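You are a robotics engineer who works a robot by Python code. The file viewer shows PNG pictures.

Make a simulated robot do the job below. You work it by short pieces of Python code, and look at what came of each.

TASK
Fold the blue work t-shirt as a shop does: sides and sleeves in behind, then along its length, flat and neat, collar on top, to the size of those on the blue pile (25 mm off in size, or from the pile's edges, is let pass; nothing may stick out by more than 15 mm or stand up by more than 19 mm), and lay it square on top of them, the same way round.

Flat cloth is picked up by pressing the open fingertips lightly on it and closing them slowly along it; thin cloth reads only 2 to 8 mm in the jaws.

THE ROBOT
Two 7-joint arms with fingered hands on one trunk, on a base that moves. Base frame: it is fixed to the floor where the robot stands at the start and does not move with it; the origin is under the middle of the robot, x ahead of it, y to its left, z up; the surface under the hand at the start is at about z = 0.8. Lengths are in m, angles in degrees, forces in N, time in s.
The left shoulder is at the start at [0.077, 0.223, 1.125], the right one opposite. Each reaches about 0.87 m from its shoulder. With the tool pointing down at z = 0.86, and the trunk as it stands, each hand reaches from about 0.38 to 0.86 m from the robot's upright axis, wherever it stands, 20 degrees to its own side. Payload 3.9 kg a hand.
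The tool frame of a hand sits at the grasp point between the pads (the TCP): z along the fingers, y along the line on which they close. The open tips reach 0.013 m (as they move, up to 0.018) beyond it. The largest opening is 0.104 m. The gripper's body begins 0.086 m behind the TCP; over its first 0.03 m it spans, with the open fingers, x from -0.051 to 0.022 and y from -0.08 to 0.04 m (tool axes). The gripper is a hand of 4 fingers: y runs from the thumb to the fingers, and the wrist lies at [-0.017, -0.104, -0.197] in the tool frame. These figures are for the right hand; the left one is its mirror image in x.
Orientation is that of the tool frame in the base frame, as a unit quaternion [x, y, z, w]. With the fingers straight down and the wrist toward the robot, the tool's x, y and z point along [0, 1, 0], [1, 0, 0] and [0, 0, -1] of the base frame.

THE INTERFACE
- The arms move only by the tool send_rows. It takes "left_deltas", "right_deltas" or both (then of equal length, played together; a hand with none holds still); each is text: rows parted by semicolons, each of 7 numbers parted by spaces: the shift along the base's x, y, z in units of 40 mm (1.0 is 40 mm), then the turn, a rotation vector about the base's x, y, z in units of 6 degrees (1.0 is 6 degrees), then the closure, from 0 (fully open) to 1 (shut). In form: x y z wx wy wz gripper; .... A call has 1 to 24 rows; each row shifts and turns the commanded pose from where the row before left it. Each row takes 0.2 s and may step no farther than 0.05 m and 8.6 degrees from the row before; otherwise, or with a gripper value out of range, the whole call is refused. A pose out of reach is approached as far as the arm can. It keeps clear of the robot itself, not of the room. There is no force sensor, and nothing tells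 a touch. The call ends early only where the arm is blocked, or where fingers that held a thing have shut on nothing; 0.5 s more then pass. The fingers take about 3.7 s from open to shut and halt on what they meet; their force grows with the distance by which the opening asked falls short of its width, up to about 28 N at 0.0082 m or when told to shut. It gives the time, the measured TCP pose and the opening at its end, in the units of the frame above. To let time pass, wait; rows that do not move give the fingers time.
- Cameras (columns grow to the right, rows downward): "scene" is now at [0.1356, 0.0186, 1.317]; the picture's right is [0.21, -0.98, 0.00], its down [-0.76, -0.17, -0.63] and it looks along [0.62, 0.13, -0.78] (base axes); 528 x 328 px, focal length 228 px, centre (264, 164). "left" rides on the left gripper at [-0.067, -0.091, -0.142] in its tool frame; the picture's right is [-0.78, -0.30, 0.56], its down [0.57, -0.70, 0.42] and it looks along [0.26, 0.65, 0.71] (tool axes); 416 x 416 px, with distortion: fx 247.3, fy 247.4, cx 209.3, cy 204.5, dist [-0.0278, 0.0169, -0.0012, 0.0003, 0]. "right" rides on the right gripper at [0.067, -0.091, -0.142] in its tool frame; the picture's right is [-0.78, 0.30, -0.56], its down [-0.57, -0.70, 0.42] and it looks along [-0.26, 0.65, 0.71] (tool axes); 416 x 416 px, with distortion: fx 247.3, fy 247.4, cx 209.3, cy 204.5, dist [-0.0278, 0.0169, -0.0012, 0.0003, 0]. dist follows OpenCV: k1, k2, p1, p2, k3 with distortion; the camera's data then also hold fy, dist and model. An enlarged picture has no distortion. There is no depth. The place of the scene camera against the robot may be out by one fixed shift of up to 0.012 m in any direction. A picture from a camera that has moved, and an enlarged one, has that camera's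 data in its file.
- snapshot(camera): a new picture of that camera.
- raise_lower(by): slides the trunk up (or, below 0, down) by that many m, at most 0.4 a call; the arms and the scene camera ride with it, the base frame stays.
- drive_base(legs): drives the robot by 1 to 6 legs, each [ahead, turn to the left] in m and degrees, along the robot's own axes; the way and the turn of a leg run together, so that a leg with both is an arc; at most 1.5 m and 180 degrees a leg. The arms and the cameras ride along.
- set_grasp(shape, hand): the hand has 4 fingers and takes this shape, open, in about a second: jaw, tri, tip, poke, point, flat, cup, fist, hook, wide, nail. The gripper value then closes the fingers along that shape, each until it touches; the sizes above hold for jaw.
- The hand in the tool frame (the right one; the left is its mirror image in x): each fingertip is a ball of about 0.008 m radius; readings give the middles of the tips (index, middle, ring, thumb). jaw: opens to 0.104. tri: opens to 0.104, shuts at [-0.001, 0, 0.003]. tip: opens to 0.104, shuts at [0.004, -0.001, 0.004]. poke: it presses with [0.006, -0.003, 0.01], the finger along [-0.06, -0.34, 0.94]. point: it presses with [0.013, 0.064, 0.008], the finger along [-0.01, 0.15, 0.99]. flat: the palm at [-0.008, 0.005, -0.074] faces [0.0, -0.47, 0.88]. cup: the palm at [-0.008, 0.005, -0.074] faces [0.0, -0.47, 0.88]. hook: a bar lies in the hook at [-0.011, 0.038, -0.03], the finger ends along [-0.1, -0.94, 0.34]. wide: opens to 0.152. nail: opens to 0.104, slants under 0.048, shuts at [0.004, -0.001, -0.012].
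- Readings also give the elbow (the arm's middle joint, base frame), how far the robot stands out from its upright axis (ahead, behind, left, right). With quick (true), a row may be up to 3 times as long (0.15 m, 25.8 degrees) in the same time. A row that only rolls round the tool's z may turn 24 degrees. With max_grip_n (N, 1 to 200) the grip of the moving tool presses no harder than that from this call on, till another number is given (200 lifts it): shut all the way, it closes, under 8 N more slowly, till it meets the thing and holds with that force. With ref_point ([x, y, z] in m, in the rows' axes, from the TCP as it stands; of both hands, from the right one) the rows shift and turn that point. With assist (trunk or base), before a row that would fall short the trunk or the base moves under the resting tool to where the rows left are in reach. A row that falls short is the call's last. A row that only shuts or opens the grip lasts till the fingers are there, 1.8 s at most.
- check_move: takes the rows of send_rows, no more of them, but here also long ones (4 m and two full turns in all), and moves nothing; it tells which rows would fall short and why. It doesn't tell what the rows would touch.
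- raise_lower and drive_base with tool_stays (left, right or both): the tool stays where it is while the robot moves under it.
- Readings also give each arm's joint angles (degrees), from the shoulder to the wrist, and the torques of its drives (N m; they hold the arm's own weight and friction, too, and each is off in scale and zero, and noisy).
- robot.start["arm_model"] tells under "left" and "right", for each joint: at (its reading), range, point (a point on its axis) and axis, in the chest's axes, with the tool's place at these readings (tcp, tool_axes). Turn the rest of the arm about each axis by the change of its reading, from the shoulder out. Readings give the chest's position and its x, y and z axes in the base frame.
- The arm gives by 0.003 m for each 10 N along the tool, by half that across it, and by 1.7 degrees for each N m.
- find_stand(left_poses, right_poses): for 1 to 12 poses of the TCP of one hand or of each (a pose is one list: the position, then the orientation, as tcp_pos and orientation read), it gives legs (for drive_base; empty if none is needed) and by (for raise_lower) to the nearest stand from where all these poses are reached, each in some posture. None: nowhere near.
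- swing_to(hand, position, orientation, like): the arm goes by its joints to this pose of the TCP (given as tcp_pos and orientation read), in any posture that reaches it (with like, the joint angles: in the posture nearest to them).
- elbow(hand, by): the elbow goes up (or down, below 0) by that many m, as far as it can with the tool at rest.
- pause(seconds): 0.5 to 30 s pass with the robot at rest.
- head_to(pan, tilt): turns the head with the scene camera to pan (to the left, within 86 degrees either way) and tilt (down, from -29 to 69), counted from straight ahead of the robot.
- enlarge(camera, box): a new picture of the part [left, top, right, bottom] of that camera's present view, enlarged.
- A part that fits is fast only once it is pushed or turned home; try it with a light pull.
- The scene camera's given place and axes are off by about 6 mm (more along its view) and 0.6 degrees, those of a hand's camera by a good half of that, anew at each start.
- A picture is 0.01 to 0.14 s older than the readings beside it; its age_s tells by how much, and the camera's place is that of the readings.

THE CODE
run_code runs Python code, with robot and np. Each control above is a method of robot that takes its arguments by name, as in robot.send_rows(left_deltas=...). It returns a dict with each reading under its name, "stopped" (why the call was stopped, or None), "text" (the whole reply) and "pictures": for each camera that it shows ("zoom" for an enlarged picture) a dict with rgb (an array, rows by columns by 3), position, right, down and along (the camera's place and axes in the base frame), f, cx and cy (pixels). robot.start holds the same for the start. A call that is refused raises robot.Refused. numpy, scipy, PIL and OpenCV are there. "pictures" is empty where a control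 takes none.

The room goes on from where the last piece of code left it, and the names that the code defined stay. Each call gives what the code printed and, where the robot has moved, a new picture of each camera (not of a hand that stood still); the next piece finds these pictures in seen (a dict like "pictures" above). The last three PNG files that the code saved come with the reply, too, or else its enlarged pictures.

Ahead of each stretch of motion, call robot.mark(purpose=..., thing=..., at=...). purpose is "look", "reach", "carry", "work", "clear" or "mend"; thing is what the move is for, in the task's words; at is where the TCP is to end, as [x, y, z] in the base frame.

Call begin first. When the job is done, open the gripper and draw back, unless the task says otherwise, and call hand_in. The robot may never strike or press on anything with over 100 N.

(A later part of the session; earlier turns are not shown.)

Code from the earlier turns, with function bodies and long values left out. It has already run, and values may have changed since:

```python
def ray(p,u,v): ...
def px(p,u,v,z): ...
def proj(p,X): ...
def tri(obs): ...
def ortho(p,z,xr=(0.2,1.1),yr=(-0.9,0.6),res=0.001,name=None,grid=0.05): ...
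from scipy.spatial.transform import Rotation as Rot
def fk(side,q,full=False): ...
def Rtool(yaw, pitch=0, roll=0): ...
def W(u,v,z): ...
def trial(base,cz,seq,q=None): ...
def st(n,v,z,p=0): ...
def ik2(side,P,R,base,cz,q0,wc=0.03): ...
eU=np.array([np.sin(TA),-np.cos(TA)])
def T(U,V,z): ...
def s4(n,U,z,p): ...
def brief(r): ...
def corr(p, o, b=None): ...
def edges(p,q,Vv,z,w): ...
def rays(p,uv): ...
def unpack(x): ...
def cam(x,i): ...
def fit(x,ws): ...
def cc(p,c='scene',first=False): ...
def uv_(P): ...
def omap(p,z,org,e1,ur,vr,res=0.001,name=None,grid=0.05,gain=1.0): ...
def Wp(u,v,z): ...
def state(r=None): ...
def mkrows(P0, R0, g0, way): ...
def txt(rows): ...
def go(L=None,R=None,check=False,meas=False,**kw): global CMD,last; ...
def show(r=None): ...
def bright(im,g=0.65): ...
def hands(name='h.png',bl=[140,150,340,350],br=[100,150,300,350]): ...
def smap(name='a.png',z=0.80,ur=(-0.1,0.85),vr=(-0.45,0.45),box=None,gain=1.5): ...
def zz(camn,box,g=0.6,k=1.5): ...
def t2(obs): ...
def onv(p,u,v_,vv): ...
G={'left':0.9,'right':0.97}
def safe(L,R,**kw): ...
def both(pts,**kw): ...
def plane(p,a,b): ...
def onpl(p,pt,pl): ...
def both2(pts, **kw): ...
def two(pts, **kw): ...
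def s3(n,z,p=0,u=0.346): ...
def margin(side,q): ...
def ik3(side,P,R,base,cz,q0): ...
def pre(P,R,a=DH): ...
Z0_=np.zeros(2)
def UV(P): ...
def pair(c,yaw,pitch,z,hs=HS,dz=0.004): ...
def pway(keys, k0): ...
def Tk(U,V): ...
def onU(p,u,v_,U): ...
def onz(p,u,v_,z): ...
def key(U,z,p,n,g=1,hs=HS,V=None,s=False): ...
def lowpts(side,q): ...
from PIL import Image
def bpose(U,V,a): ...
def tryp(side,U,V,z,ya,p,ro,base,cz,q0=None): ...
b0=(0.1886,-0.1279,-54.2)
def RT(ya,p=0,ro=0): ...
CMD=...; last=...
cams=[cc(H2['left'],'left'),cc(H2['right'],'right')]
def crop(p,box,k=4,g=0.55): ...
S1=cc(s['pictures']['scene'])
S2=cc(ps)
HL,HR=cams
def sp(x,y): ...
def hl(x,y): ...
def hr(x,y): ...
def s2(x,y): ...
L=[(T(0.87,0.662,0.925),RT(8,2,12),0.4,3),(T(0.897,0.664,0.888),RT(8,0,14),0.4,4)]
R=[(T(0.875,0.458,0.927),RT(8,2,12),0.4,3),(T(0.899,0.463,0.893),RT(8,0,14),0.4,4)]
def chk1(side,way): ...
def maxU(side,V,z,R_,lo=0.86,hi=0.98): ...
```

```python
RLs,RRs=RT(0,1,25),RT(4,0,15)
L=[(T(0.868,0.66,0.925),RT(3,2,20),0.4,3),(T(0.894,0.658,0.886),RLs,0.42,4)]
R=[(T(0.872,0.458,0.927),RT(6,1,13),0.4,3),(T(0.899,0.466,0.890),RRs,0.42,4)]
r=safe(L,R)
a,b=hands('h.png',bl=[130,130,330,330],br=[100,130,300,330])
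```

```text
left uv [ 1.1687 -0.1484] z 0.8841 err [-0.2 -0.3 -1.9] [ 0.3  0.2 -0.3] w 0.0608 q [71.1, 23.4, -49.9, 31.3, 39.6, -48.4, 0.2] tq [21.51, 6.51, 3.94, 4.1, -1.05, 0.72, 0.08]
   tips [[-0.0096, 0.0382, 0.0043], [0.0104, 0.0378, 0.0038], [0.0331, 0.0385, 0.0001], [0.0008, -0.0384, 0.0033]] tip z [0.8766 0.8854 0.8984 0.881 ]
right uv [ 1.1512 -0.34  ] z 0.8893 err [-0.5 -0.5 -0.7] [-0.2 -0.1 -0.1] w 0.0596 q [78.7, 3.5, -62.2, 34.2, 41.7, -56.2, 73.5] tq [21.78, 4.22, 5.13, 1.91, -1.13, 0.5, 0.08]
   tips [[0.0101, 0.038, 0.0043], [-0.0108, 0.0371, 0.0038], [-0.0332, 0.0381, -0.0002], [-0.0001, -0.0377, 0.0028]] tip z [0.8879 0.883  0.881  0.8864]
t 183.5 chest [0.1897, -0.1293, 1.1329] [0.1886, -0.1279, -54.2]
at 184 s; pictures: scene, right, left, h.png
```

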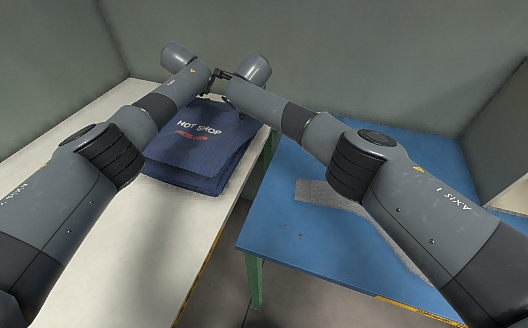

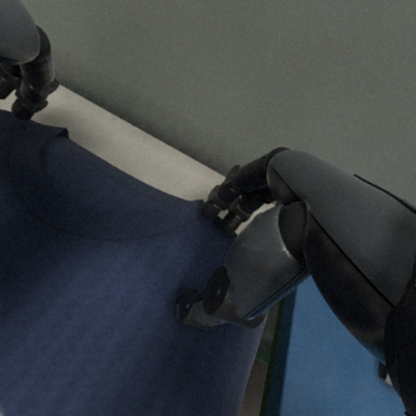

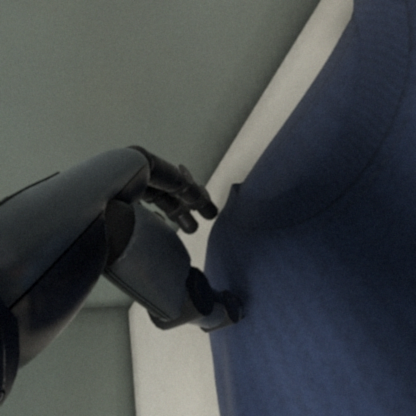

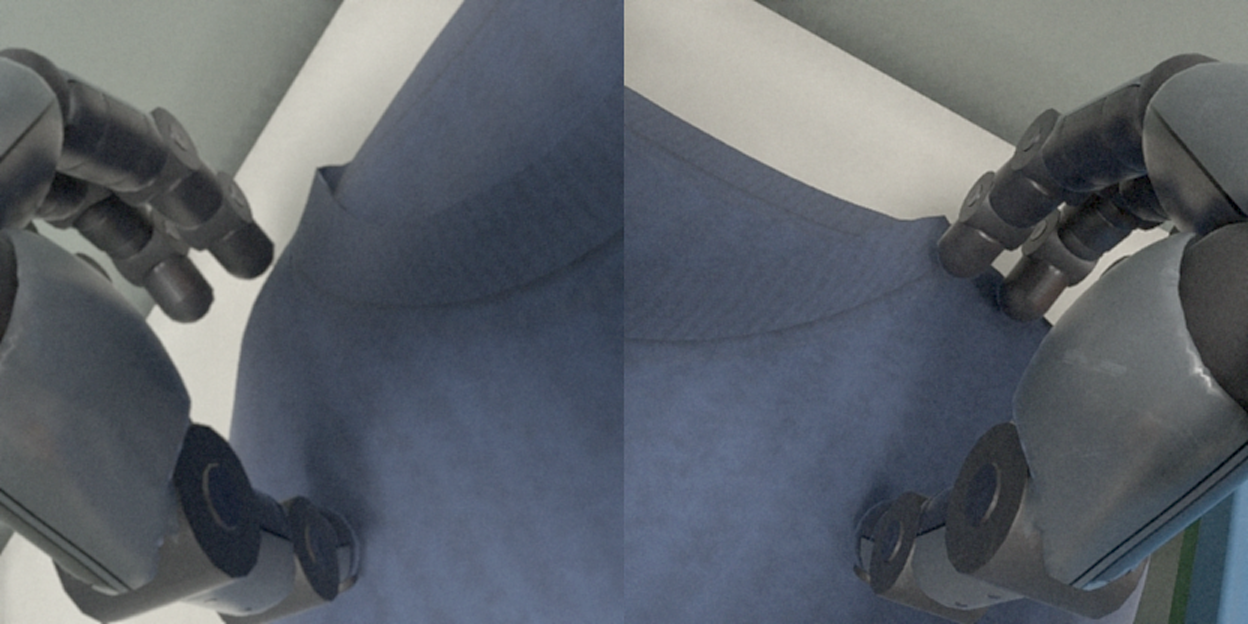

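```python
H3=dict(seen);ca,cb=cc(a,'left'),cc(b,'right')
p3,i3=zz('right',[0,70,100,170],0.55,1.5);p4,i4=zz('right',[150,160,290,300],0.55,1.5)
Image.fromarray(np.hstack([i3,i4])).save('a.png')
X,e=tri([hl(517,323),hr(1058,247),(ca,316/1.5,168/1.5),(cc(H3['right'],'right'),66.5,128)]);print(UV(X),e)
X,e=tri([hl(742,133),hr(1238,368),(cb,(946-624)/1.5,216/1.5)]);print(UV(X),e)
for sd in('left','right'):
    P,R_=state()[sd];print(sd,UV(np.array(last[sd+'_fingertips'])@R_.T+P))
```

```text
[[0.9731 0.6488 0.8435]] [array([ 0.1, -1.1]), array([-1.9, -0.8]), array([ 6.7, -1.7]), array([-0.2, -1.8])]
[[0.9794 0.486  0.8452]] [array([ 0.8, -0.5]), array([-0.4,  0.6]), array([-0.1, -3. ])]
left [[0.9325 0.6506 0.8766]
 [0.9321 0.6685 0.8854]
 [0.9328 0.6875 0.8984]
 [0.8559 0.66   0.881 ]]
right [[0.9365 0.4788 0.8879]
 [0.937  0.4585 0.883 ]
 [0.9396 0.4359 0.881 ]
 [0.8617 0.4635 0.8864]]
at 184 s; pictures: a.png
```

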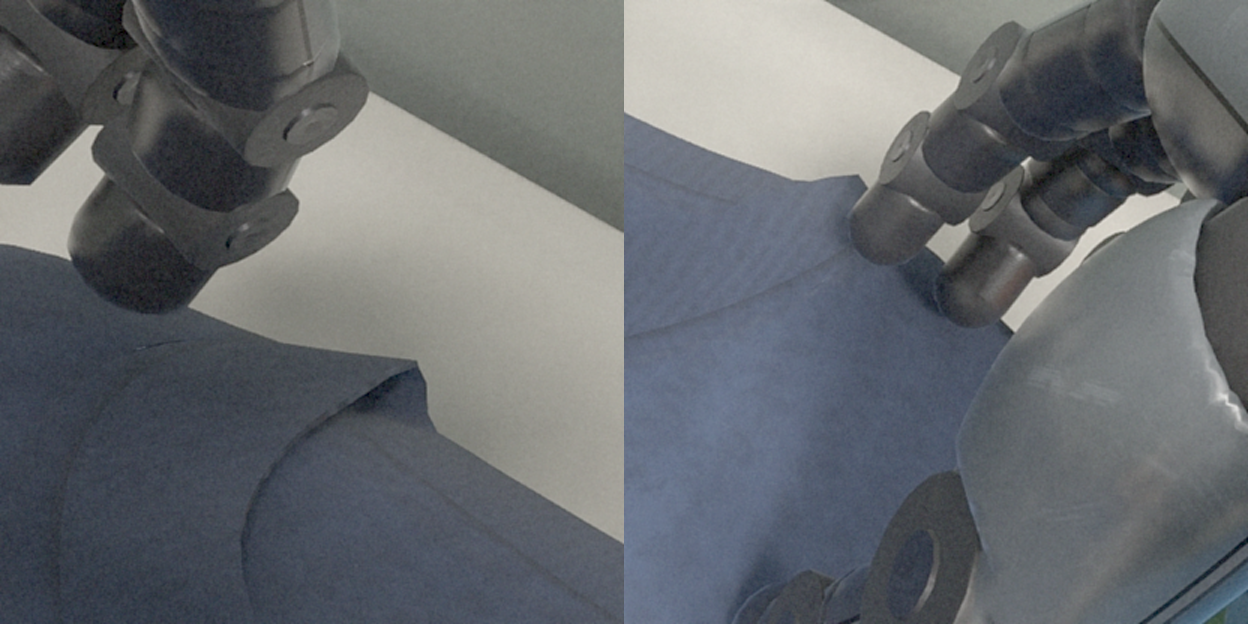

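```python
RLs,RRs=RT(0,-1.5,25),RT(4,-1.5,15)
r=safe([(T(0.889,0.658,0.874),RLs,0.42,4)],[(T(0.896,0.466,0.877),RRs,0.42,4)])
p3,i3=zz('right',[0,50,130,180],0.55,1.5);p4,i4=zz('right',[130,160,310,340],0.55,1.5);p5,i5=zz('left',[140,160,320,340],0.55,1.5)
Image.fromarray(np.hstack([i5,i3,i4])).save('a.png')
```

```text
left uv [ 1.164  -0.1485] z 0.8739 err [-0.8 -0.8 -0.1] [-0.   0.  -0.2] w 0.0608 q [72.3, 21.4, -50.7, 26.9, 41.3, -48.3, -1.9] tq [20.12, 5.73, 2.85, 3.92, -0.87, 0.34, 0.11]
   tips [[-0.0096, 0.0382, 0.0043], [0.0104, 0.0378, 0.0038], [0.0331, 0.0385, 0.0001], [0.0008, -0.0384, 0.0033]] tip z [0.865  0.8739 0.8868 0.8722]
right uv [ 1.149  -0.3389] z 0.8806 err [ 0.5 -0.9  3.6] [-0.4 -0.3  0.1] w 0.0596 q [79.3, 1.6, -62.1, 30.3, 43.7, -54.9, 71.5] tq [16.37, 3.26, 3.76, 1.64, -0.53, -0.41, 0.04]
   tips [[0.0101, 0.038, 0.0043], [-0.0108, 0.0371, 0.0038], [-0.0332, 0.0381, -0.0002], [0.0008, -0.0388, 0.0034]] tip z [0.8784 0.8734 0.8714 0.8782]
t 184.8 chest [0.1892, -0.1287, 1.133] [0.1886, -0.1279, -54.2]
at 185 s; pictures: scene, right, left, a.png
```

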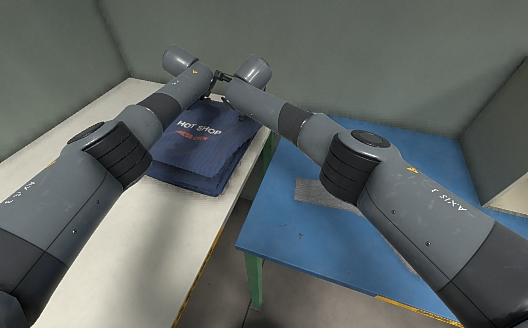

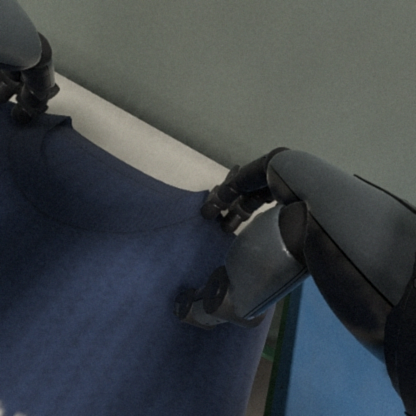

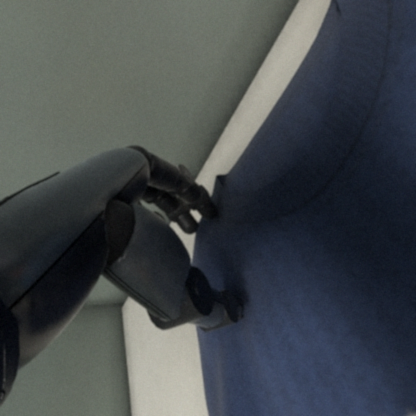

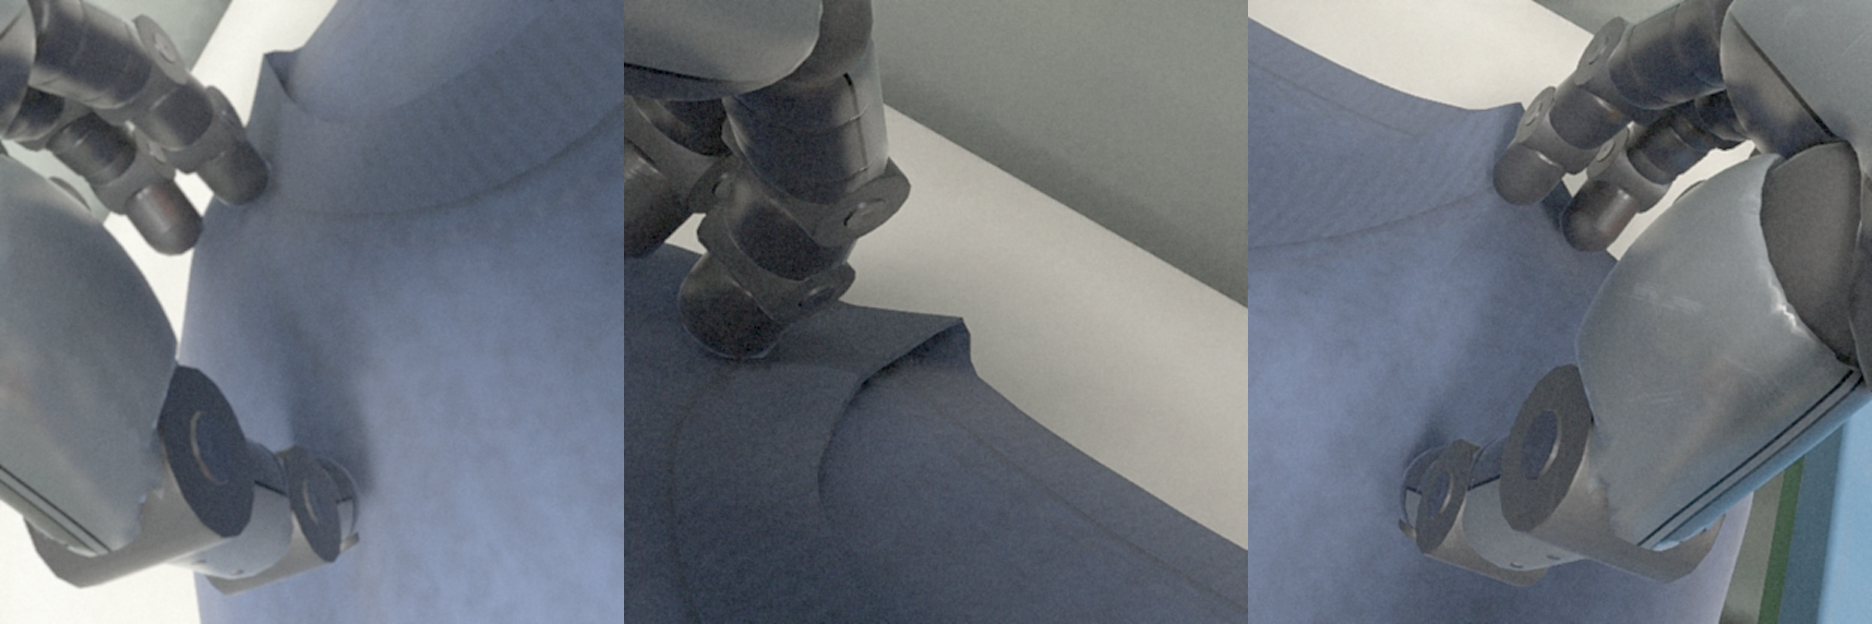

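```python
RLs,RRs=RT(0,-2.5,25),RT(4,-3.5,15)
r=safe([(T(0.888,0.658,0.8735),RLs,0.42,1),(T(0.874,0.658,0.873),RLs,0.70,7)],[(T(0.896,0.466,0.879),RRs,0.42,1),(T(0.882,0.465,0.879),RRs,0.70,7)])
p3,i3=zz('right',[0,50,130,180],0.55,1.5);p4,i4=zz('right',[130,160,310,340],0.55,1.5);p5,i5=zz('left',[140,160,320,340],0.55,1.5)
Image.fromarray(np.hstack([i5,i3,i4])).save('a.png')
```

```text
left uv [ 1.1487 -0.1474] z 0.8737 err [-1.5 -0.8  0.7] [-0.2 -0.  -0.2] w 0.03 q [67.5, 27.7, -50.9, 40.5, 39.4, -53.3, 2.6] tq [18.47, 5.48, 3.93, 2.48, -0.73, 0.05, -0.03]
   tips [[-0.0093, 0.0227, 0.0042], [0.0103, 0.0219, 0.0032], [0.0316, 0.0193, -0.0007], [-0.0002, -0.0189, 0.0013]] tip z [0.8651 0.8743 0.8869 0.8732]
right uv [ 1.1362 -0.3392] z 0.8829 err [ 0.  -2.4  3.9] [-0.7 -0.3  0.1] w 0.0308 q [78.5, 5.9, -65.3, 38.7, 46.4, -58.3, 75.0] tq [16.75, 0.41, 4.68, 1.73, 0.02, -0.32, 0.05]
   tips [[0.0082, 0.0169, 0.003], [-0.0105, 0.0274, 0.0024], [-0.031, 0.0212, 0.001], [0.0011, -0.0116, -0.0003]] tip z [0.8813 0.8766 0.8729 0.884 ]
t 187.0 chest [0.189, -0.1289, 1.1333] [0.1886, -0.1279, -54.2]
at 187 s; pictures: scene, right, left, a.png
```

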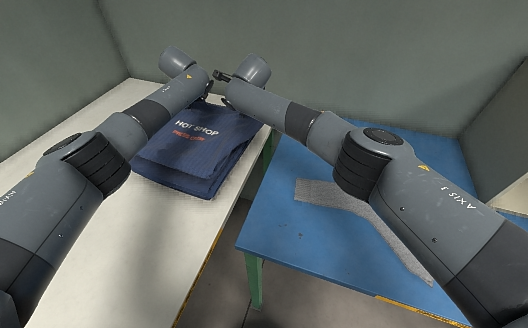

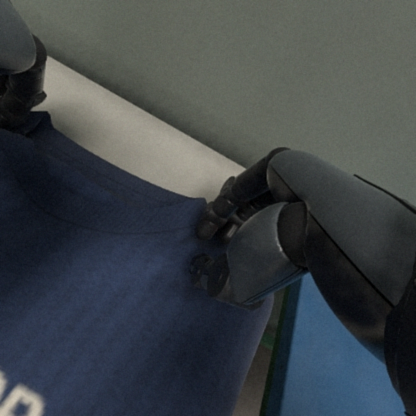

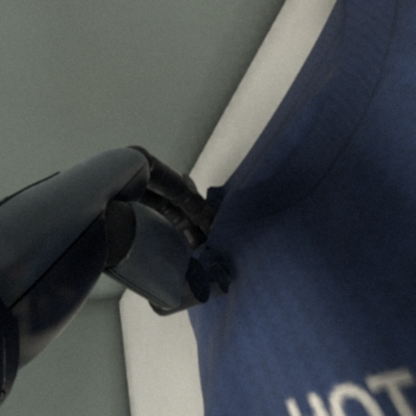

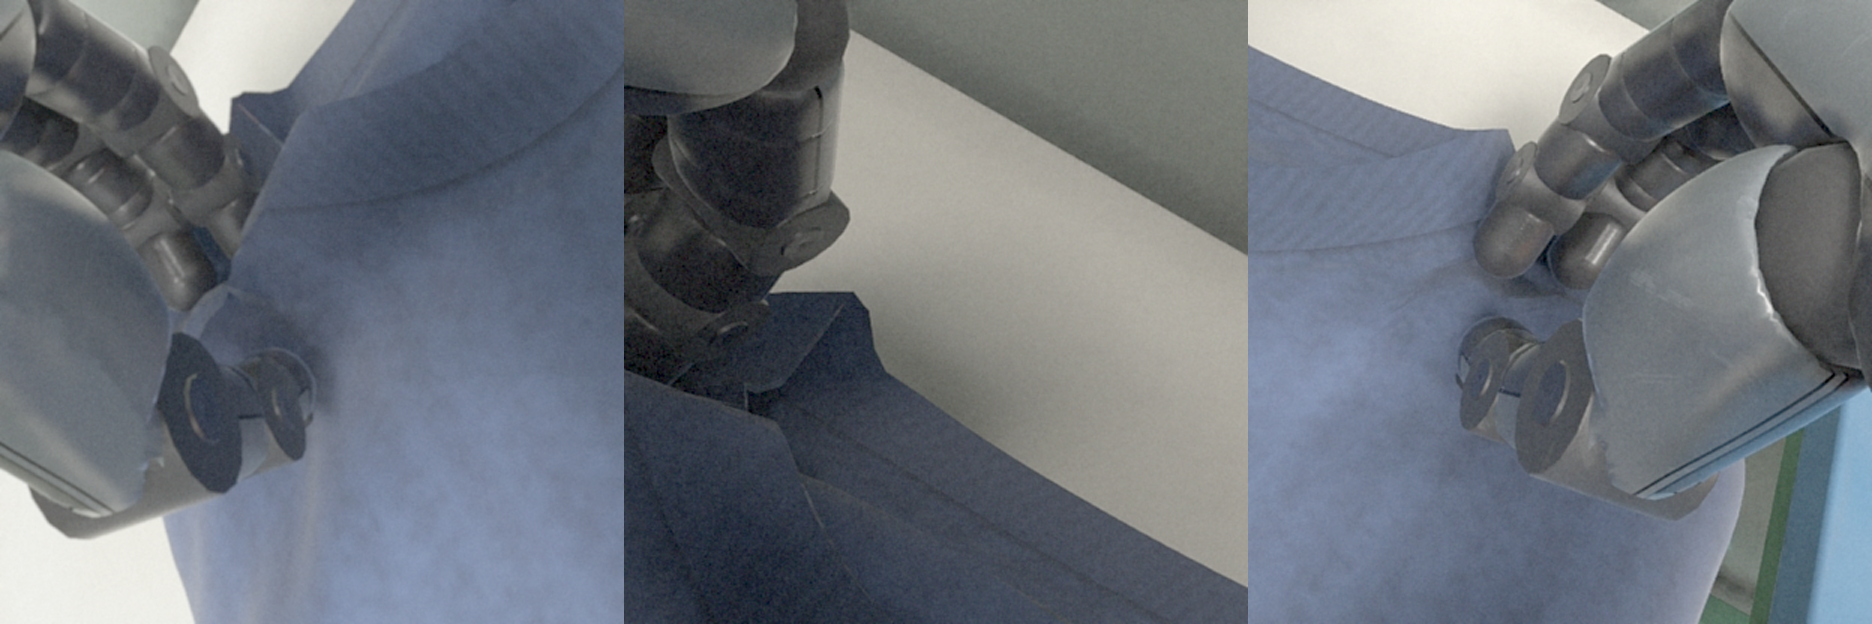

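```python
r=safe([(T(0.865,0.658,0.873),RLs,1.0,7),(T(0.865,0.658,0.873),RLs,1.0,1)],[(T(0.874,0.465,0.880),RRs,1.0,7),(T(0.874,0.465,0.880),RRs,1.0,1)])
p3,i3=zz('right',[0,50,130,180],0.55,1.5);p4,i4=zz('right',[130,160,310,340],0.55,1.5);p5,i5=zz('left',[140,160,320,340],0.55,1.5)
Image.fromarray(np.hstack([i5,i3,i4])).save('a.png')
```

```text
left uv [ 1.1402 -0.147 ] z 0.8733 err [-2.  -1.4  0.3] [-0.2 -0.  -0.4] w 0.0084 q [64.9, 30.3, -50.1, 46.6, 37.9, -55.3, 4.4] tq [17.45, 6.36, 4.44, 2.89, -0.65, -0.3, 0.01]
   tips [[-0.0072, 0.015, 0.0032], [0.0111, 0.0141, 0.0036], [0.0302, 0.009, 0.0], [-0.0009, -0.0031, -0.0004]] tip z [0.8668 0.8741 0.8857 0.8734]
right uv [ 1.1275 -0.3376] z 0.8825 err [ 0.4 -1.4  2.5] [-0.4 -0.1  0.2] w 0.01 q [77.3, 7.5, -64.9, 43.3, 45.0, -60.2, 77.0] tq [18.05, 2.58, 5.37, 1.63, -0.43, -0.16, 0.05]
   tips [[0.0082, 0.0127, 0.0026], [-0.0113, 0.0154, 0.0034], [-0.0295, 0.0121, -0.0011], [0.0015, -0.0024, -0.0006]] tip z [0.8814 0.8755 0.8753 0.8836]
t 189.7 chest [0.189, -0.129, 1.1333] [0.1886, -0.1279, -54.2]
at 190 s; pictures: scene, right, left, a.png
```

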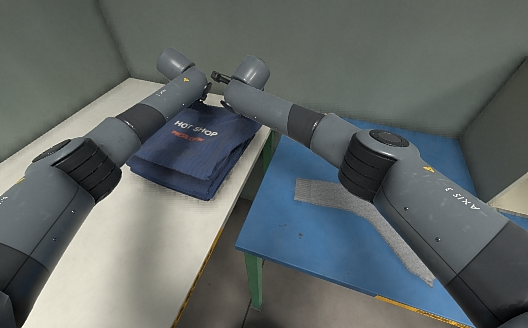

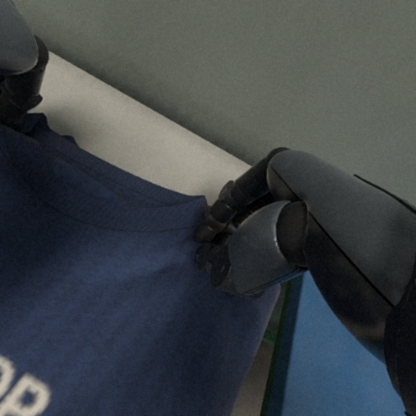

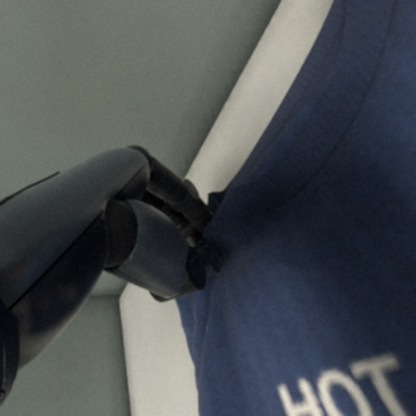

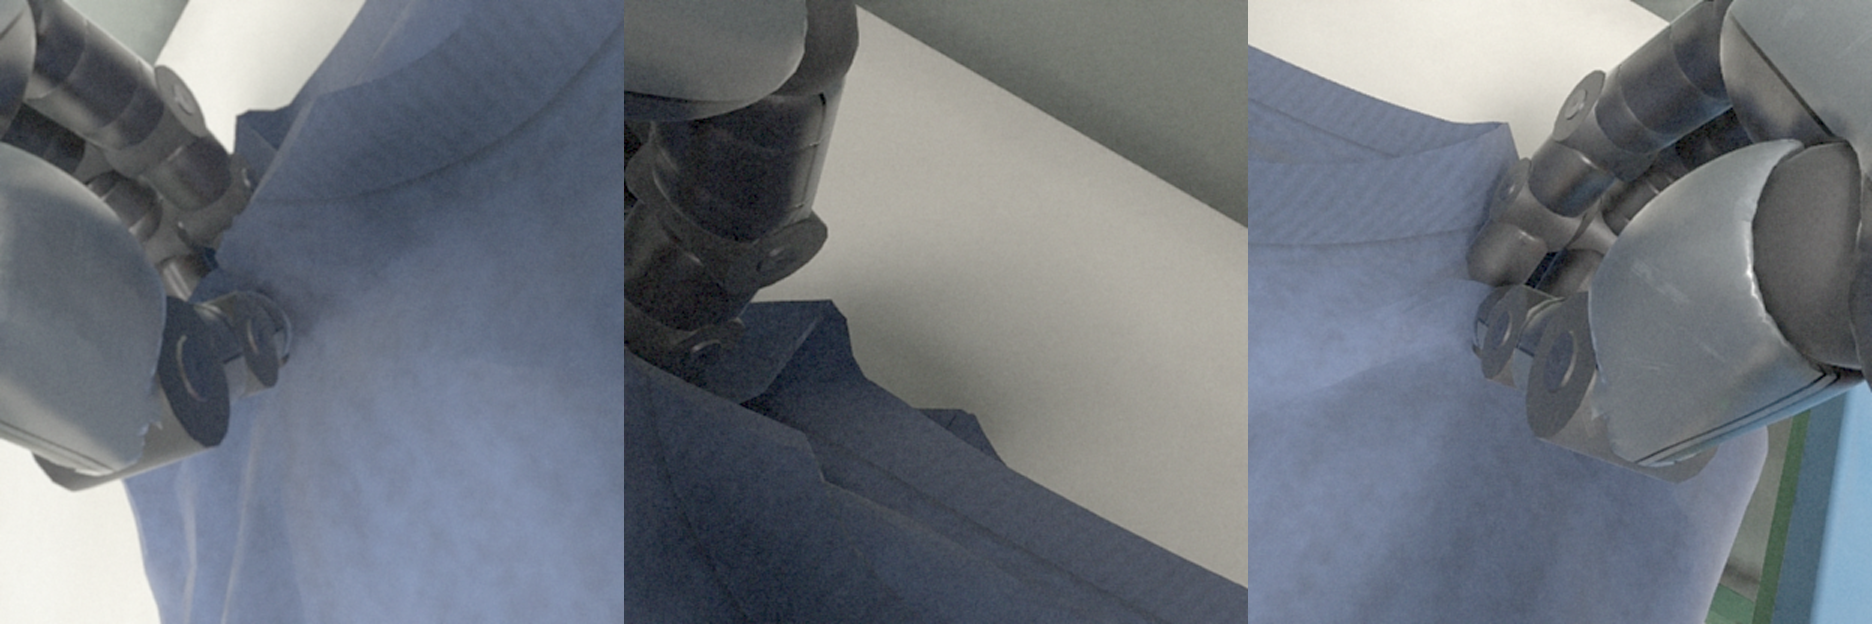

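```python
r=safe([(T(0.864,0.658,0.895),RT(0,0,22),1.0,3),(T(0.85,0.658,0.96),RT(0,5,12),1.0,4)],[(T(0.873,0.465,0.901),RT(3,0,13),1.0,3),(T(0.858,0.465,0.965),RT(2,5,8),1.0,4)])
ps,is_=zz('scene',[110,70,280,220],0.55,2);Image.fromarray(is_).save('c.png')
```

```text
left uv [ 1.1249 -0.1432] z 0.9585 err [-0.3 -0.2 -1.5] [ 0.2 -0.  -0.2] w 0.0056 q [61.9, 40.2, -37.4, 62.7, 47.8, -61.6, 3.7] tq [20.95, 7.57, 7.08, 4.52, -1.06, 0.96, 0.04]
   tips [[-0.0081, 0.0146, 0.0039], [0.0114, 0.0126, 0.0044], [0.0301, 0.0061, 0.0004], [0.0003, -0.0027, 0.0]] tip z [0.9542 0.9576 0.9649 0.9583]
right uv [ 1.1099 -0.3347] z 0.9643 err [ 0.7  0.6 -0.7] [0.2 0.3 0.1] w 0.004 q [82.0, 10.5, -65.0, 54.8, 37.8, -74.8, 82.0] tq [21.06, 4.73, 7.73, 1.04, -1.24, 0.23, 0.09]
   tips [[0.0071, 0.0056, 0.0022], [-0.0101, 0.0133, 0.0039], [-0.0303, 0.006, -0.0012], [-0.002, 0.0066, -0.0026]] tip z [0.9635 0.9602 0.9619 0.9671]
t 192.3 chest [0.1899, -0.1292, 1.1333] [0.1886, -0.1279, -54.2]
at 192 s; pictures: scene, right, left, c.png
```

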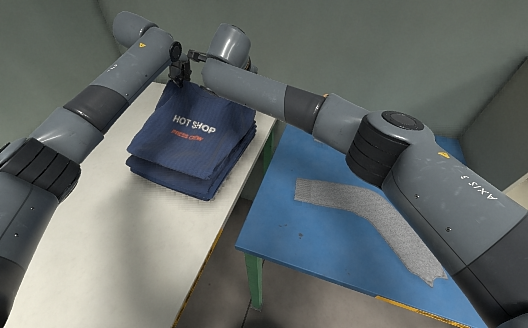

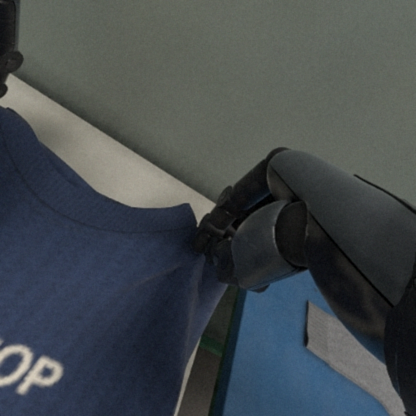

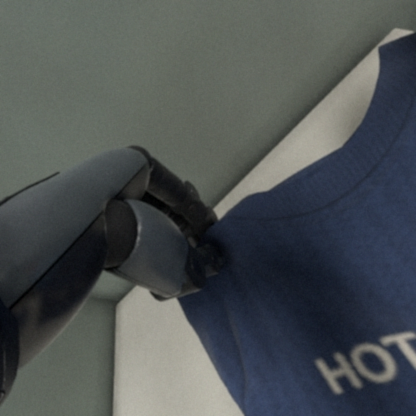

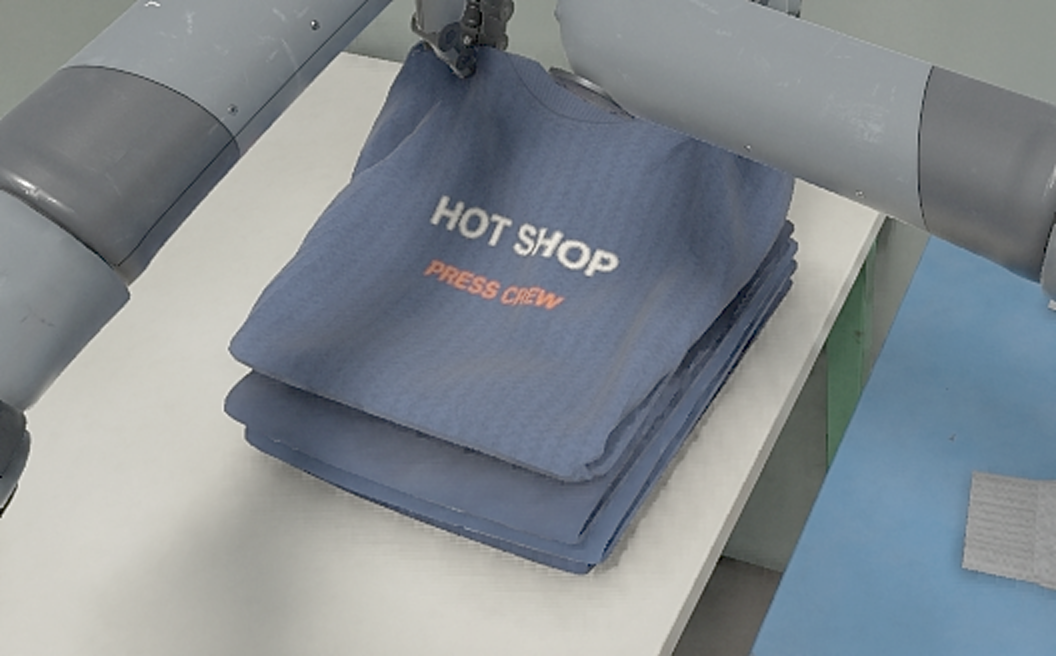

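```python
S3=cc(ps)
A=omap(S2,0.805,Z0_,eU,(0.5,1.0),(0.35,0.8),res=0.0008,gain=1.7);B=omap(S3,0.805,Z0_,eU,(0.5,1.0),(0.35,0.8),res=0.0008,gain=1.7)
Image.fromarray(np.hstack([A,B])).save('a.png')
a,b=hands('h.png',bl=[140,160,300,320],br=[130,160,290,320])
```

```text
at 192 s; pictures: a.png, h.png
```

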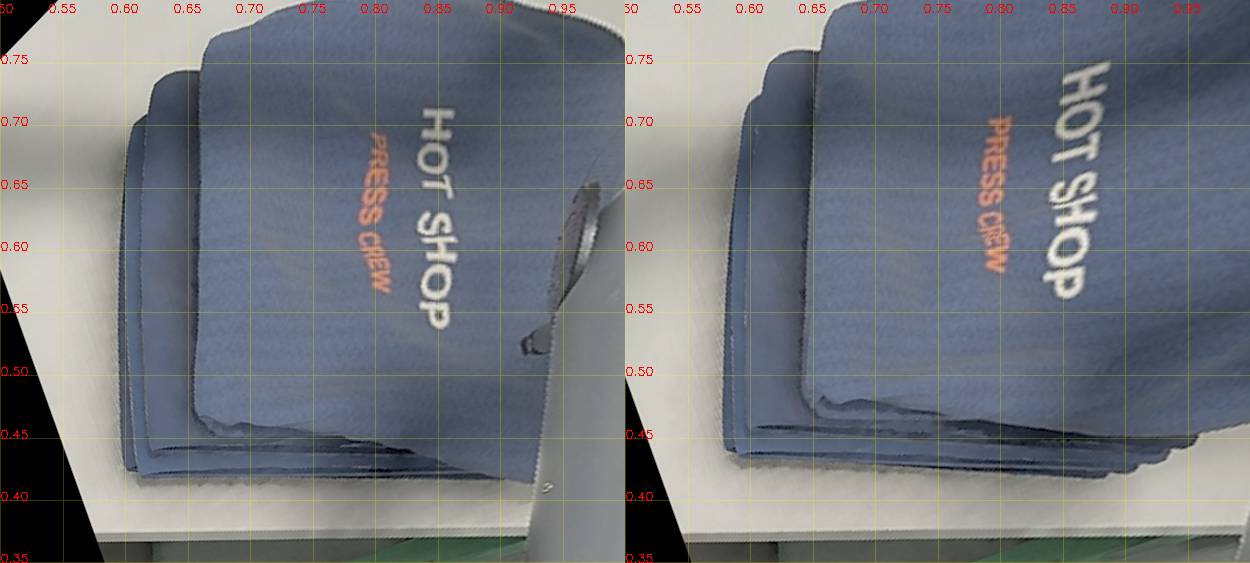

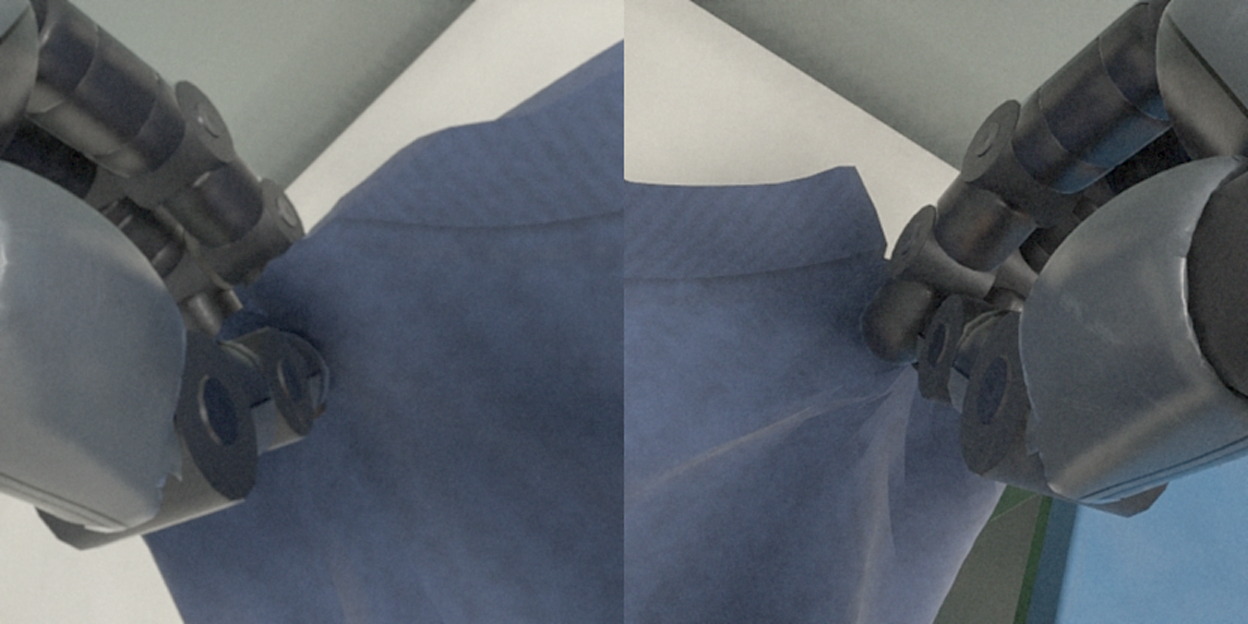

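```python
arc=[(0.78,1.04,8),(0.69,1.10,10),(0.59,1.118,12),(0.49,1.085,18),(0.41,1.0,25),(0.365,0.90,30),(0.345,0.84,35)]
def arcway(arc,n=3,VL=0.658,VR=0.465,ya=0):
    return [(T(U,VL,z-0.004),RT(ya,p),1.0,n) for U,z,p in arc],[(T(U,VR,z),RT(ya,p),1.0,n) for U,z,p in arc]
L,R=arcway(arc);go(L,R,check=True)
qn={s_:np.array(last[s_+'_joint angles']) for s_ in ('left','right')}
def arcend(b,d,t):
    x,y,h=b;h0=np.radians(h);th=np.radians(t)
    if abs(t)<1e-6: return (x+d*np.cos(h0),y+d*np.sin(h0),h)
    Rr=d/th;return (x+Rr*(np.sin(h0+th)-np.sin(h0)),y-Rr*(np.cos(h0+th)-np.cos(h0)),h+t)
for d_,t_ in ((0,0),(-0.06,25),(-0.09,35),(-0.13,40)):
    bb=arcend(b0,d_,t_);print('base',np.round(UV(np.r_[bb[:2],0])[0],3),bb[2]+73)
    q=dict(qn)
    for U,z,p_ in arc:
        out=f'  {U}'
        for sd,V in (('left',0.658),('right',0.465)):
            q[sd],ep,er=ik2(sd,T(U,V,z),RT(0,p_),bb,1.133,q[sd]);out+=' | %.0f/%.0f %s'%(ep,er,np.round(q[sd]).astype(int))
        print(out)
```

```text
right hand would fall short: row 13, 14, 15, 16, 17, 18, 19, 20, 21 (row 13: the arm would meet the robot's body; short by 0.005 m and 0.0 degrees; no clear posture reaches the last pose from here; with assist the robot looks for a place from which the rows are in reach)
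left fingertips at the last pose, as now bent (base frame): [[0.726, -0.153, 0.839], [0.744, -0.147, 0.838], [0.76, -0.134, 0.838], [0.729, -0.135, 0.833]]
right fingertips at the last pose, as now bent (base frame): [[0.555, -0.197, 0.841], [0.54, -0.21, 0.844], [0.519, -0.206, 0.844], [0.546, -0.198, 0.846]]
base [0.177 0.143 0.   ] 18.799999999999997
  0.78 | 0/0 [ 61  62 -39  83  72 -63  10] | 0/0 [105  18 -88  71  63 -84  97]
  0.69 | 0/0 [ 55  84 -34 103  85 -60  16] | 0/0 [122  22 -94  87  79 -86 108]
  0.59 | 0/0 [ 11  89  14 117  90 -64  15] | 0/0 [134  20 -93  97  88 -90 119]
  0.49 | 0/0 [-19  67  47 134  86 -70   7] | 0/0 [143  11 -90 104  93 -94 134]
  0.41 | 1/0 [-64  58  63 142 104 -37 -18] | 0/0 [147  -6 -89 102  94 -97 150]
  0.365 | 0/0 [-38  16  48 141  88 -66 -41] | 10/3 [ 132  -21  -91   98   82 -107  160]
  0.345 | 0/0 [-38   7  47 133  94 -66 -58] | 35/12 [ 109  -21  -99  101   62 -113  160]
base [0.127 0.112 0.   ] 43.8
  0.78 | 30/8 [ 96  10 -62  21  91 -46 -16] | 0/0 [ 97  53 -90  88  61 -87 101]
  0.69 | 0/0 [ 92  -1  27  32  12 -77 -28] | 0/0 [ 116   53 -101  101   74  -91  111]
  0.59 | 0/0 [ 66  24 -13  80  53 -86  -5] | 0/0 [ 129   48 -105  110   86  -94  123]
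  0.49 | 0/0 [ 48  56 -21 109  75 -66   5] | 0/0 [ 138   34 -107  116   94  -95  139]
  0.41 | 0/0 [ 17  60  -6 123  76 -53  -4] | 0/0 [ 142   12 -108  114  100  -94  156]
  0.365 | 0/0 [ -3  51   0 124  78 -45 -24] | 0/0 [ 135   -8 -110  104  100  -97  167]
  0.345 | 0/0 [ -9  39   4 119  84 -45 -43] | 1/0 [ 112  -15 -111   93   86 -113  170]
base [0.106 0.091 0.   ] 53.8
  0.78 | 72/17 [ 98   0 -67  21  91 -34 -12] | 0/0 [ 84  64 -77  90  54 -92  97]
  0.69 | 26/7 [102   6 -55  21  91 -51 -21] | 0/0 [111  66 -99 104  70 -95 110]
  0.59 | 9/3 [ 111    6 -111    4  162  -66  -37] | 0/0 [ 126   60 -107  113   82  -98  122]
  0.49 | 50/16 [ 106   15 -102    4  162  -79  -48] | 0/0 [ 136   45 -113  120   92  -98  140]
  0.41 | 80/26 [ 93  22 -88   4 162 -86 -66] | 0/0 [ 140   21 -116  118  100  -93  157]
  0.365 | 85/27 [ 76  25 -72   4 162 -87 -85] | 0/0 [ 133    0 -118  108  102  -93  169]
  0.345 | 78/25 [ 66  26 -60   4 162 -87 -99] | 0/0 [ 134  -19 -124   97  110  -89  170]
base [0.078 0.063 0.   ] 58.8
  0.78 | 113/23 [ 99  -5 -72  21  91 -26  -8] | 0/0 [ 77  65 -69  83  49 -92  91]
  0.69 | 59/15 [102   1 -58  21  91 -41 -19] | 0/0 [105  70 -96  98  67 -95 105]
  0.59 | 14/4 [103   7 -47  21  91 -58 -27] | 0/0 [ 122   65 -107  110   78  -99  119]
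  0.49 | 25/8 [ 107    9 -102    4  162  -69  -48] | 0/0 [ 132   51 -115  118   87  -99  137]
  0.41 | 55/18 [ 95  15 -89   4 162 -76 -65] | 0/0 [ 135   27 -120  117   96  -95  156]
  0.365 | 61/19 [ 80  18 -76   4 162 -77 -84] | 0/0 [ 129    6 -123  109   99  -93  167]
  0.345 | 56/18 [ 71  20 -65   4 162 -77 -97] | 0/0 [ 127  -11 -130   98  106  -89  170]
at 192 s; pictures: scene
```

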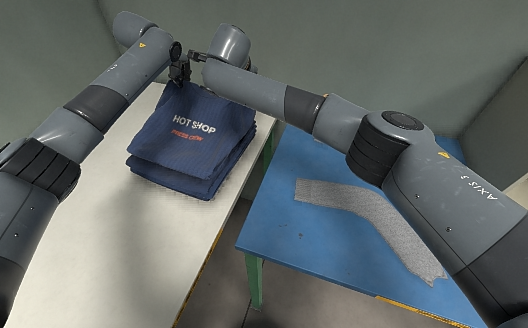

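```python
def ride(P,b,bb):
    Rz=Rot.from_euler('z',bb[2]-b[2],degrees=True).as_matrix();return Rz@(np.array(P)-[b[0],b[1],0])+[bb[0],bb[1],0]
for d_,t_ in ((-0.18,9),(-0.20,11),(-0.16,14)):
    bb=arcend(b0,d_,t_);print('base',np.round(UV(np.r_[bb[:2],0])[0],3),bb[2]+73,'hands',UV(ride(T(0.735,0.658,1.06),b0,bb)),UV(ride(T(0.725,0.465,1.06),b0,bb)))
    q=dict(qn)
    for sd,V in (('left',0.658),('right',0.465)): q[sd],ep,er=ik2(sd,T(0.73,V,1.06),RT(-3,8),b0,1.133,q[sd])
    for U,z,p_ in arc[3:]+[(0.30,0.815,0),(0.28,0.815,0)]:
        out=f'  {U}'
        for sd,V in (('left',0.658),('right',0.465)):
            q[sd],ep,er=ik2(sd,T(U,V,z),RT(5,p_),bb,1.133,q[sd]);out+=' | %.0f/%.0f %s'%(ep,er,np.round(q[sd]).astype(int))
        print(out)
```

```text
base [0.012 0.072 0.   ] 27.799999999999997 hands [[0.4824 0.6678 1.06  ]] [[0.5027 0.4756 1.06  ]]
  0.49 | 0/0 [ 52  75 -32  98  78 -53  12] | 0/0 [122  20 -99  88  72 -88 115]
  0.41 | 0/0 [ 12  82  -9 115  73 -33  12] | 0/0 [ 124    8 -105   95   71  -92  135]
  0.365 | 0/0 [ -8  82 -11 116  59 -11  16] | 0/0 [ 115   -6 -109   90   64  -98  145]
  0.345 | 0/0 [-12  75 -16 111  46   1  19] | 0/0 [  97  -14 -111   79   48 -108  144]
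  0.3 | 0/0 [  2  85 -21 114  74 -39   7] | 0/0 [  98   -3 -100   87   66  -88  138]
  0.28 | 0/0 [ -4  89 -17 116  76 -35   6] | 0/0 [ 100   -5 -100   87   68  -88  140]
base [-0.005  0.061  0.   ] 29.799999999999997 hands [[0.4445 0.6727 1.06  ]] [[0.4715 0.4814 1.06  ]]
  0.49 | 0/0 [ 58  68 -36  91  78 -54   8] | 0/0 [120  21 -99  85  71 -88 113]
  0.41 | 0/0 [ 24  78 -20 110  73 -35  10] | 0/0 [ 122   10 -106   93   69  -92  133]
  0.365 | 0/0 [  5  78 -19 112  65 -14  10] | 0/0 [ 112   -3 -110   88   62  -98  143]
  0.345 | 0/0 [  0  75 -25 108  56   0  11] | 0/0 [  94  -11 -111   78   45 -107  141]
  0.3 | 0/0 [ 15  81 -30 109  74 -42   5] | 0/0 [ 96   0 -99  86  64 -88 136]
  0.28 | 0/0 [  9  83 -25 111  75 -40   4] | 0/0 [  98   -3 -100   86   67  -87  138]
base [0.034 0.074 0.   ] 32.8 hands [[0.4501 0.7081 1.06  ]] [[0.4871 0.5184 1.06  ]]
  0.49 | 0/0 [ 56  70 -35  98  78 -54  11] | 0/0 [ 125   26 -101   96   76  -90  120]
  0.41 | 0/0 [ 20  78 -16 115  73 -36  10] | 0/0 [ 128   12 -107  101   76  -92  140]
  0.365 | 0/0 [  1  81 -18 117  63 -12  11] | 0/0 [ 119   -4 -111   95   71  -98  151]
  0.345 | 0/0 [ -4  76 -24 112  51   2  15] | 0/0 [ 105  -13 -114   85   61 -107  152]
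  0.3 | 0/0 [ 11  82 -28 114  73 -41   5] | 0/0 [ 101    1 -102   93   70  -88  144]
  0.28 | 0/0 [  4  84 -22 116  75 -39   4] | 0/0 [ 102   -2 -102   92   72  -88  146]
at 192 s; pictures: none, as the robot has not moved
```

```python
robot.mark(purpose='mend',thing='blue work t-shirt (open the collar half onto the table)',at=list(T(0.345,0.658,0.84)))
r=safe([(T(0.81,0.654,1.015),RT(-2,7,6),1.0,3),(T(0.741,0.650,1.074),RT(-4,9,0),1.0,4)],[(T(0.808,0.462,1.02),RT(-2,7,4),1.0,3),(T(0.728,0.459,1.08),RT(-4,9,0),1.0,4)])
ps,is_=zz('scene',[90,20,290,220],0.55,2);Image.fromarray(is_).save('c.png')
```

```text
left uv [ 1.0156 -0.1387] z 1.0725 err [-0.6 -0.2 -1.5] [ 0.2  0.1 -0.2] w 0.0056 q [50.9, 58.6, -18.8, 91.1, 68.7, -74.9, 5.8] tq [17.5, 7.92, 8.27, 3.47, -0.82, 0.99, 0.04]
   tips [[-0.0073, 0.0145, 0.0051], [0.0114, 0.0126, 0.0044], [0.0301, 0.0061, 0.0004], [0.0003, -0.0027, 0.0]] tip z [1.0697 1.0701 1.073  1.0721]
right uv [ 0.9799 -0.3249] z 1.0798 err [ 1.   0.9 -0.2] [-0.   0.2 -0.1] w 0.0032 q [93.2, 12.2, -64.7, 76.5, 43.3, -106.6, 94.6] tq [18.51, 5.1, 9.61, -0.63, -1.27, -0.17, 0.07]
   tips [[0.0071, 0.0056, 0.0022], [-0.0101, 0.0133, 0.0039], [-0.0304, 0.0021, -0.0004], [-0.002, 0.0066, -0.0026]] tip z [1.0785 1.0781 1.0806 1.0834]
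t 194.8 chest [0.1899, -0.1296, 1.1334] [0.1886, -0.1279, -54.2]
at 195 s; pictures: scene, right, left, c.png
```

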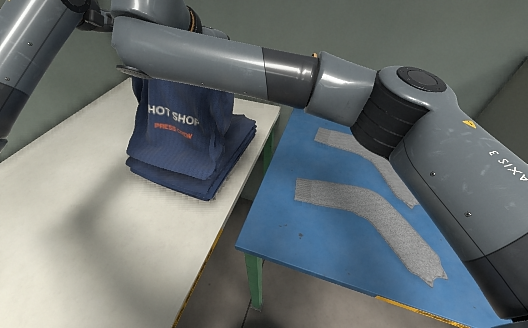

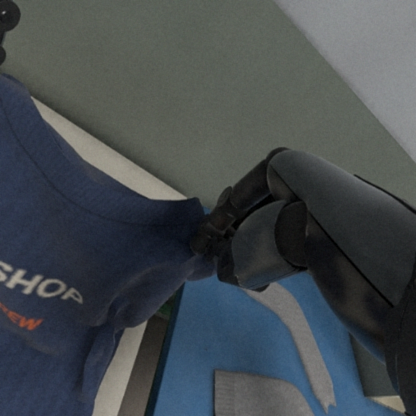

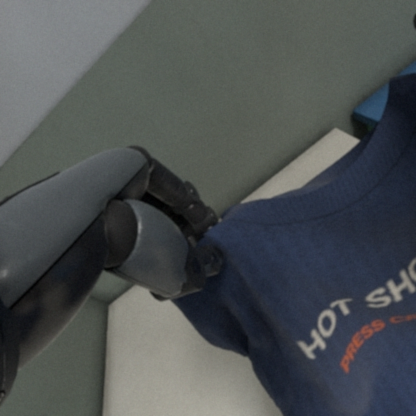

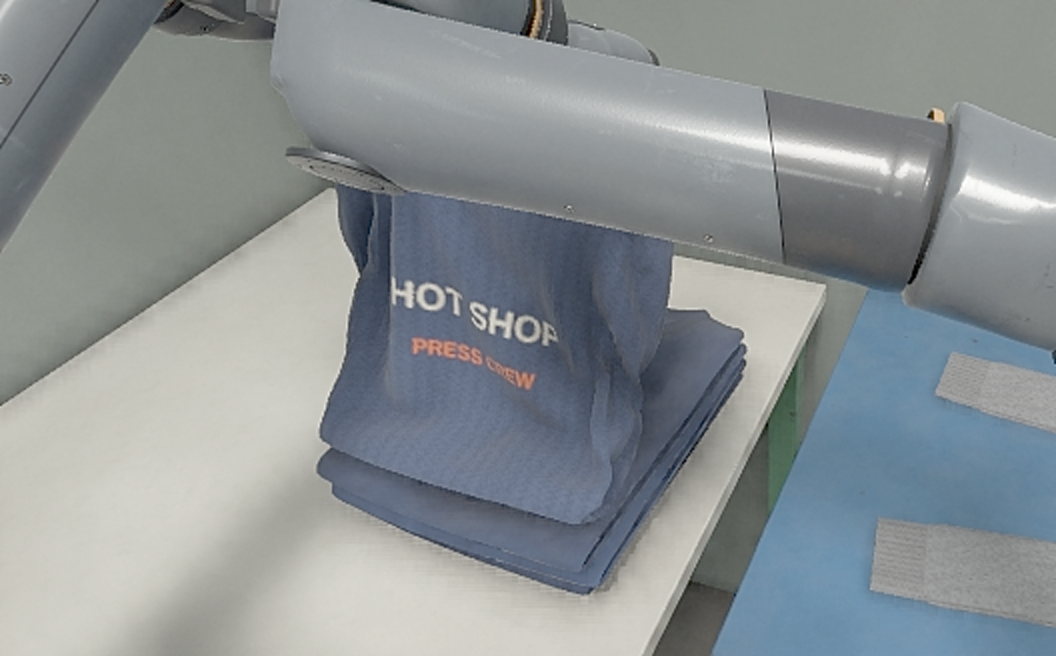

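```python
r=robot.drive_base(legs=[[-0.18,9]]);last=r;print(r['stopped']);CMD=state();show()
for sd in CMD: print(sd,UV(CMD[sd][0]))
b1=tuple(r['robot x, y, heading']);print(UV(np.r_[b1[:2],0]))
ps,is_=zz('scene',[100,20,320,240],0.55,2);Image.fromarray(is_).save('c.png')
```

```text
None
left uv [ 0.7732 -0.1033] z 1.0724 err [0. 0. 0.] [0. 0. 0.] w 0.0056 q [50.9, 58.6, -18.8, 91.2, 68.7, -74.9, 5.8] tq [16.63, 8.65, 8.55, 3.39, -0.83, 0.95, 0.06]
   tips [[-0.0073, 0.0145, 0.0051], [0.0114, 0.0126, 0.0044], [0.0301, 0.0061, 0.0004], [0.0003, -0.0027, 0.0]] tip z [1.0696 1.0699 1.0729 1.072 ]
right uv [ 0.7659 -0.2918] z 1.0795 err [0. 0. 0.] [0. 0. 0.] w 0.0032 q [93.2, 12.2, -64.7, 76.5, 43.3, -106.6, 94.6] tq [18.28, 5.66, 9.8, -0.31, -1.29, -0.09, 0.07]
   tips [[0.0071, 0.0056, 0.0022], [-0.0101, 0.0133, 0.0039], [-0.031, 0.0017, -0.0008], [-0.002, 0.0066, -0.0026]] tip z [1.0782 1.0778 1.0807 1.0831]
t 197.4 chest [0.0747, 0.0056, 1.1335] [0.0728, 0.0001, -45.8]
left [[0.4962 0.6561 1.0724]]
right [[0.5111 0.468  1.0795]]
[[0.0212 0.0696 0.    ]]
at 198 s; pictures: scene, right, left, c.png
```

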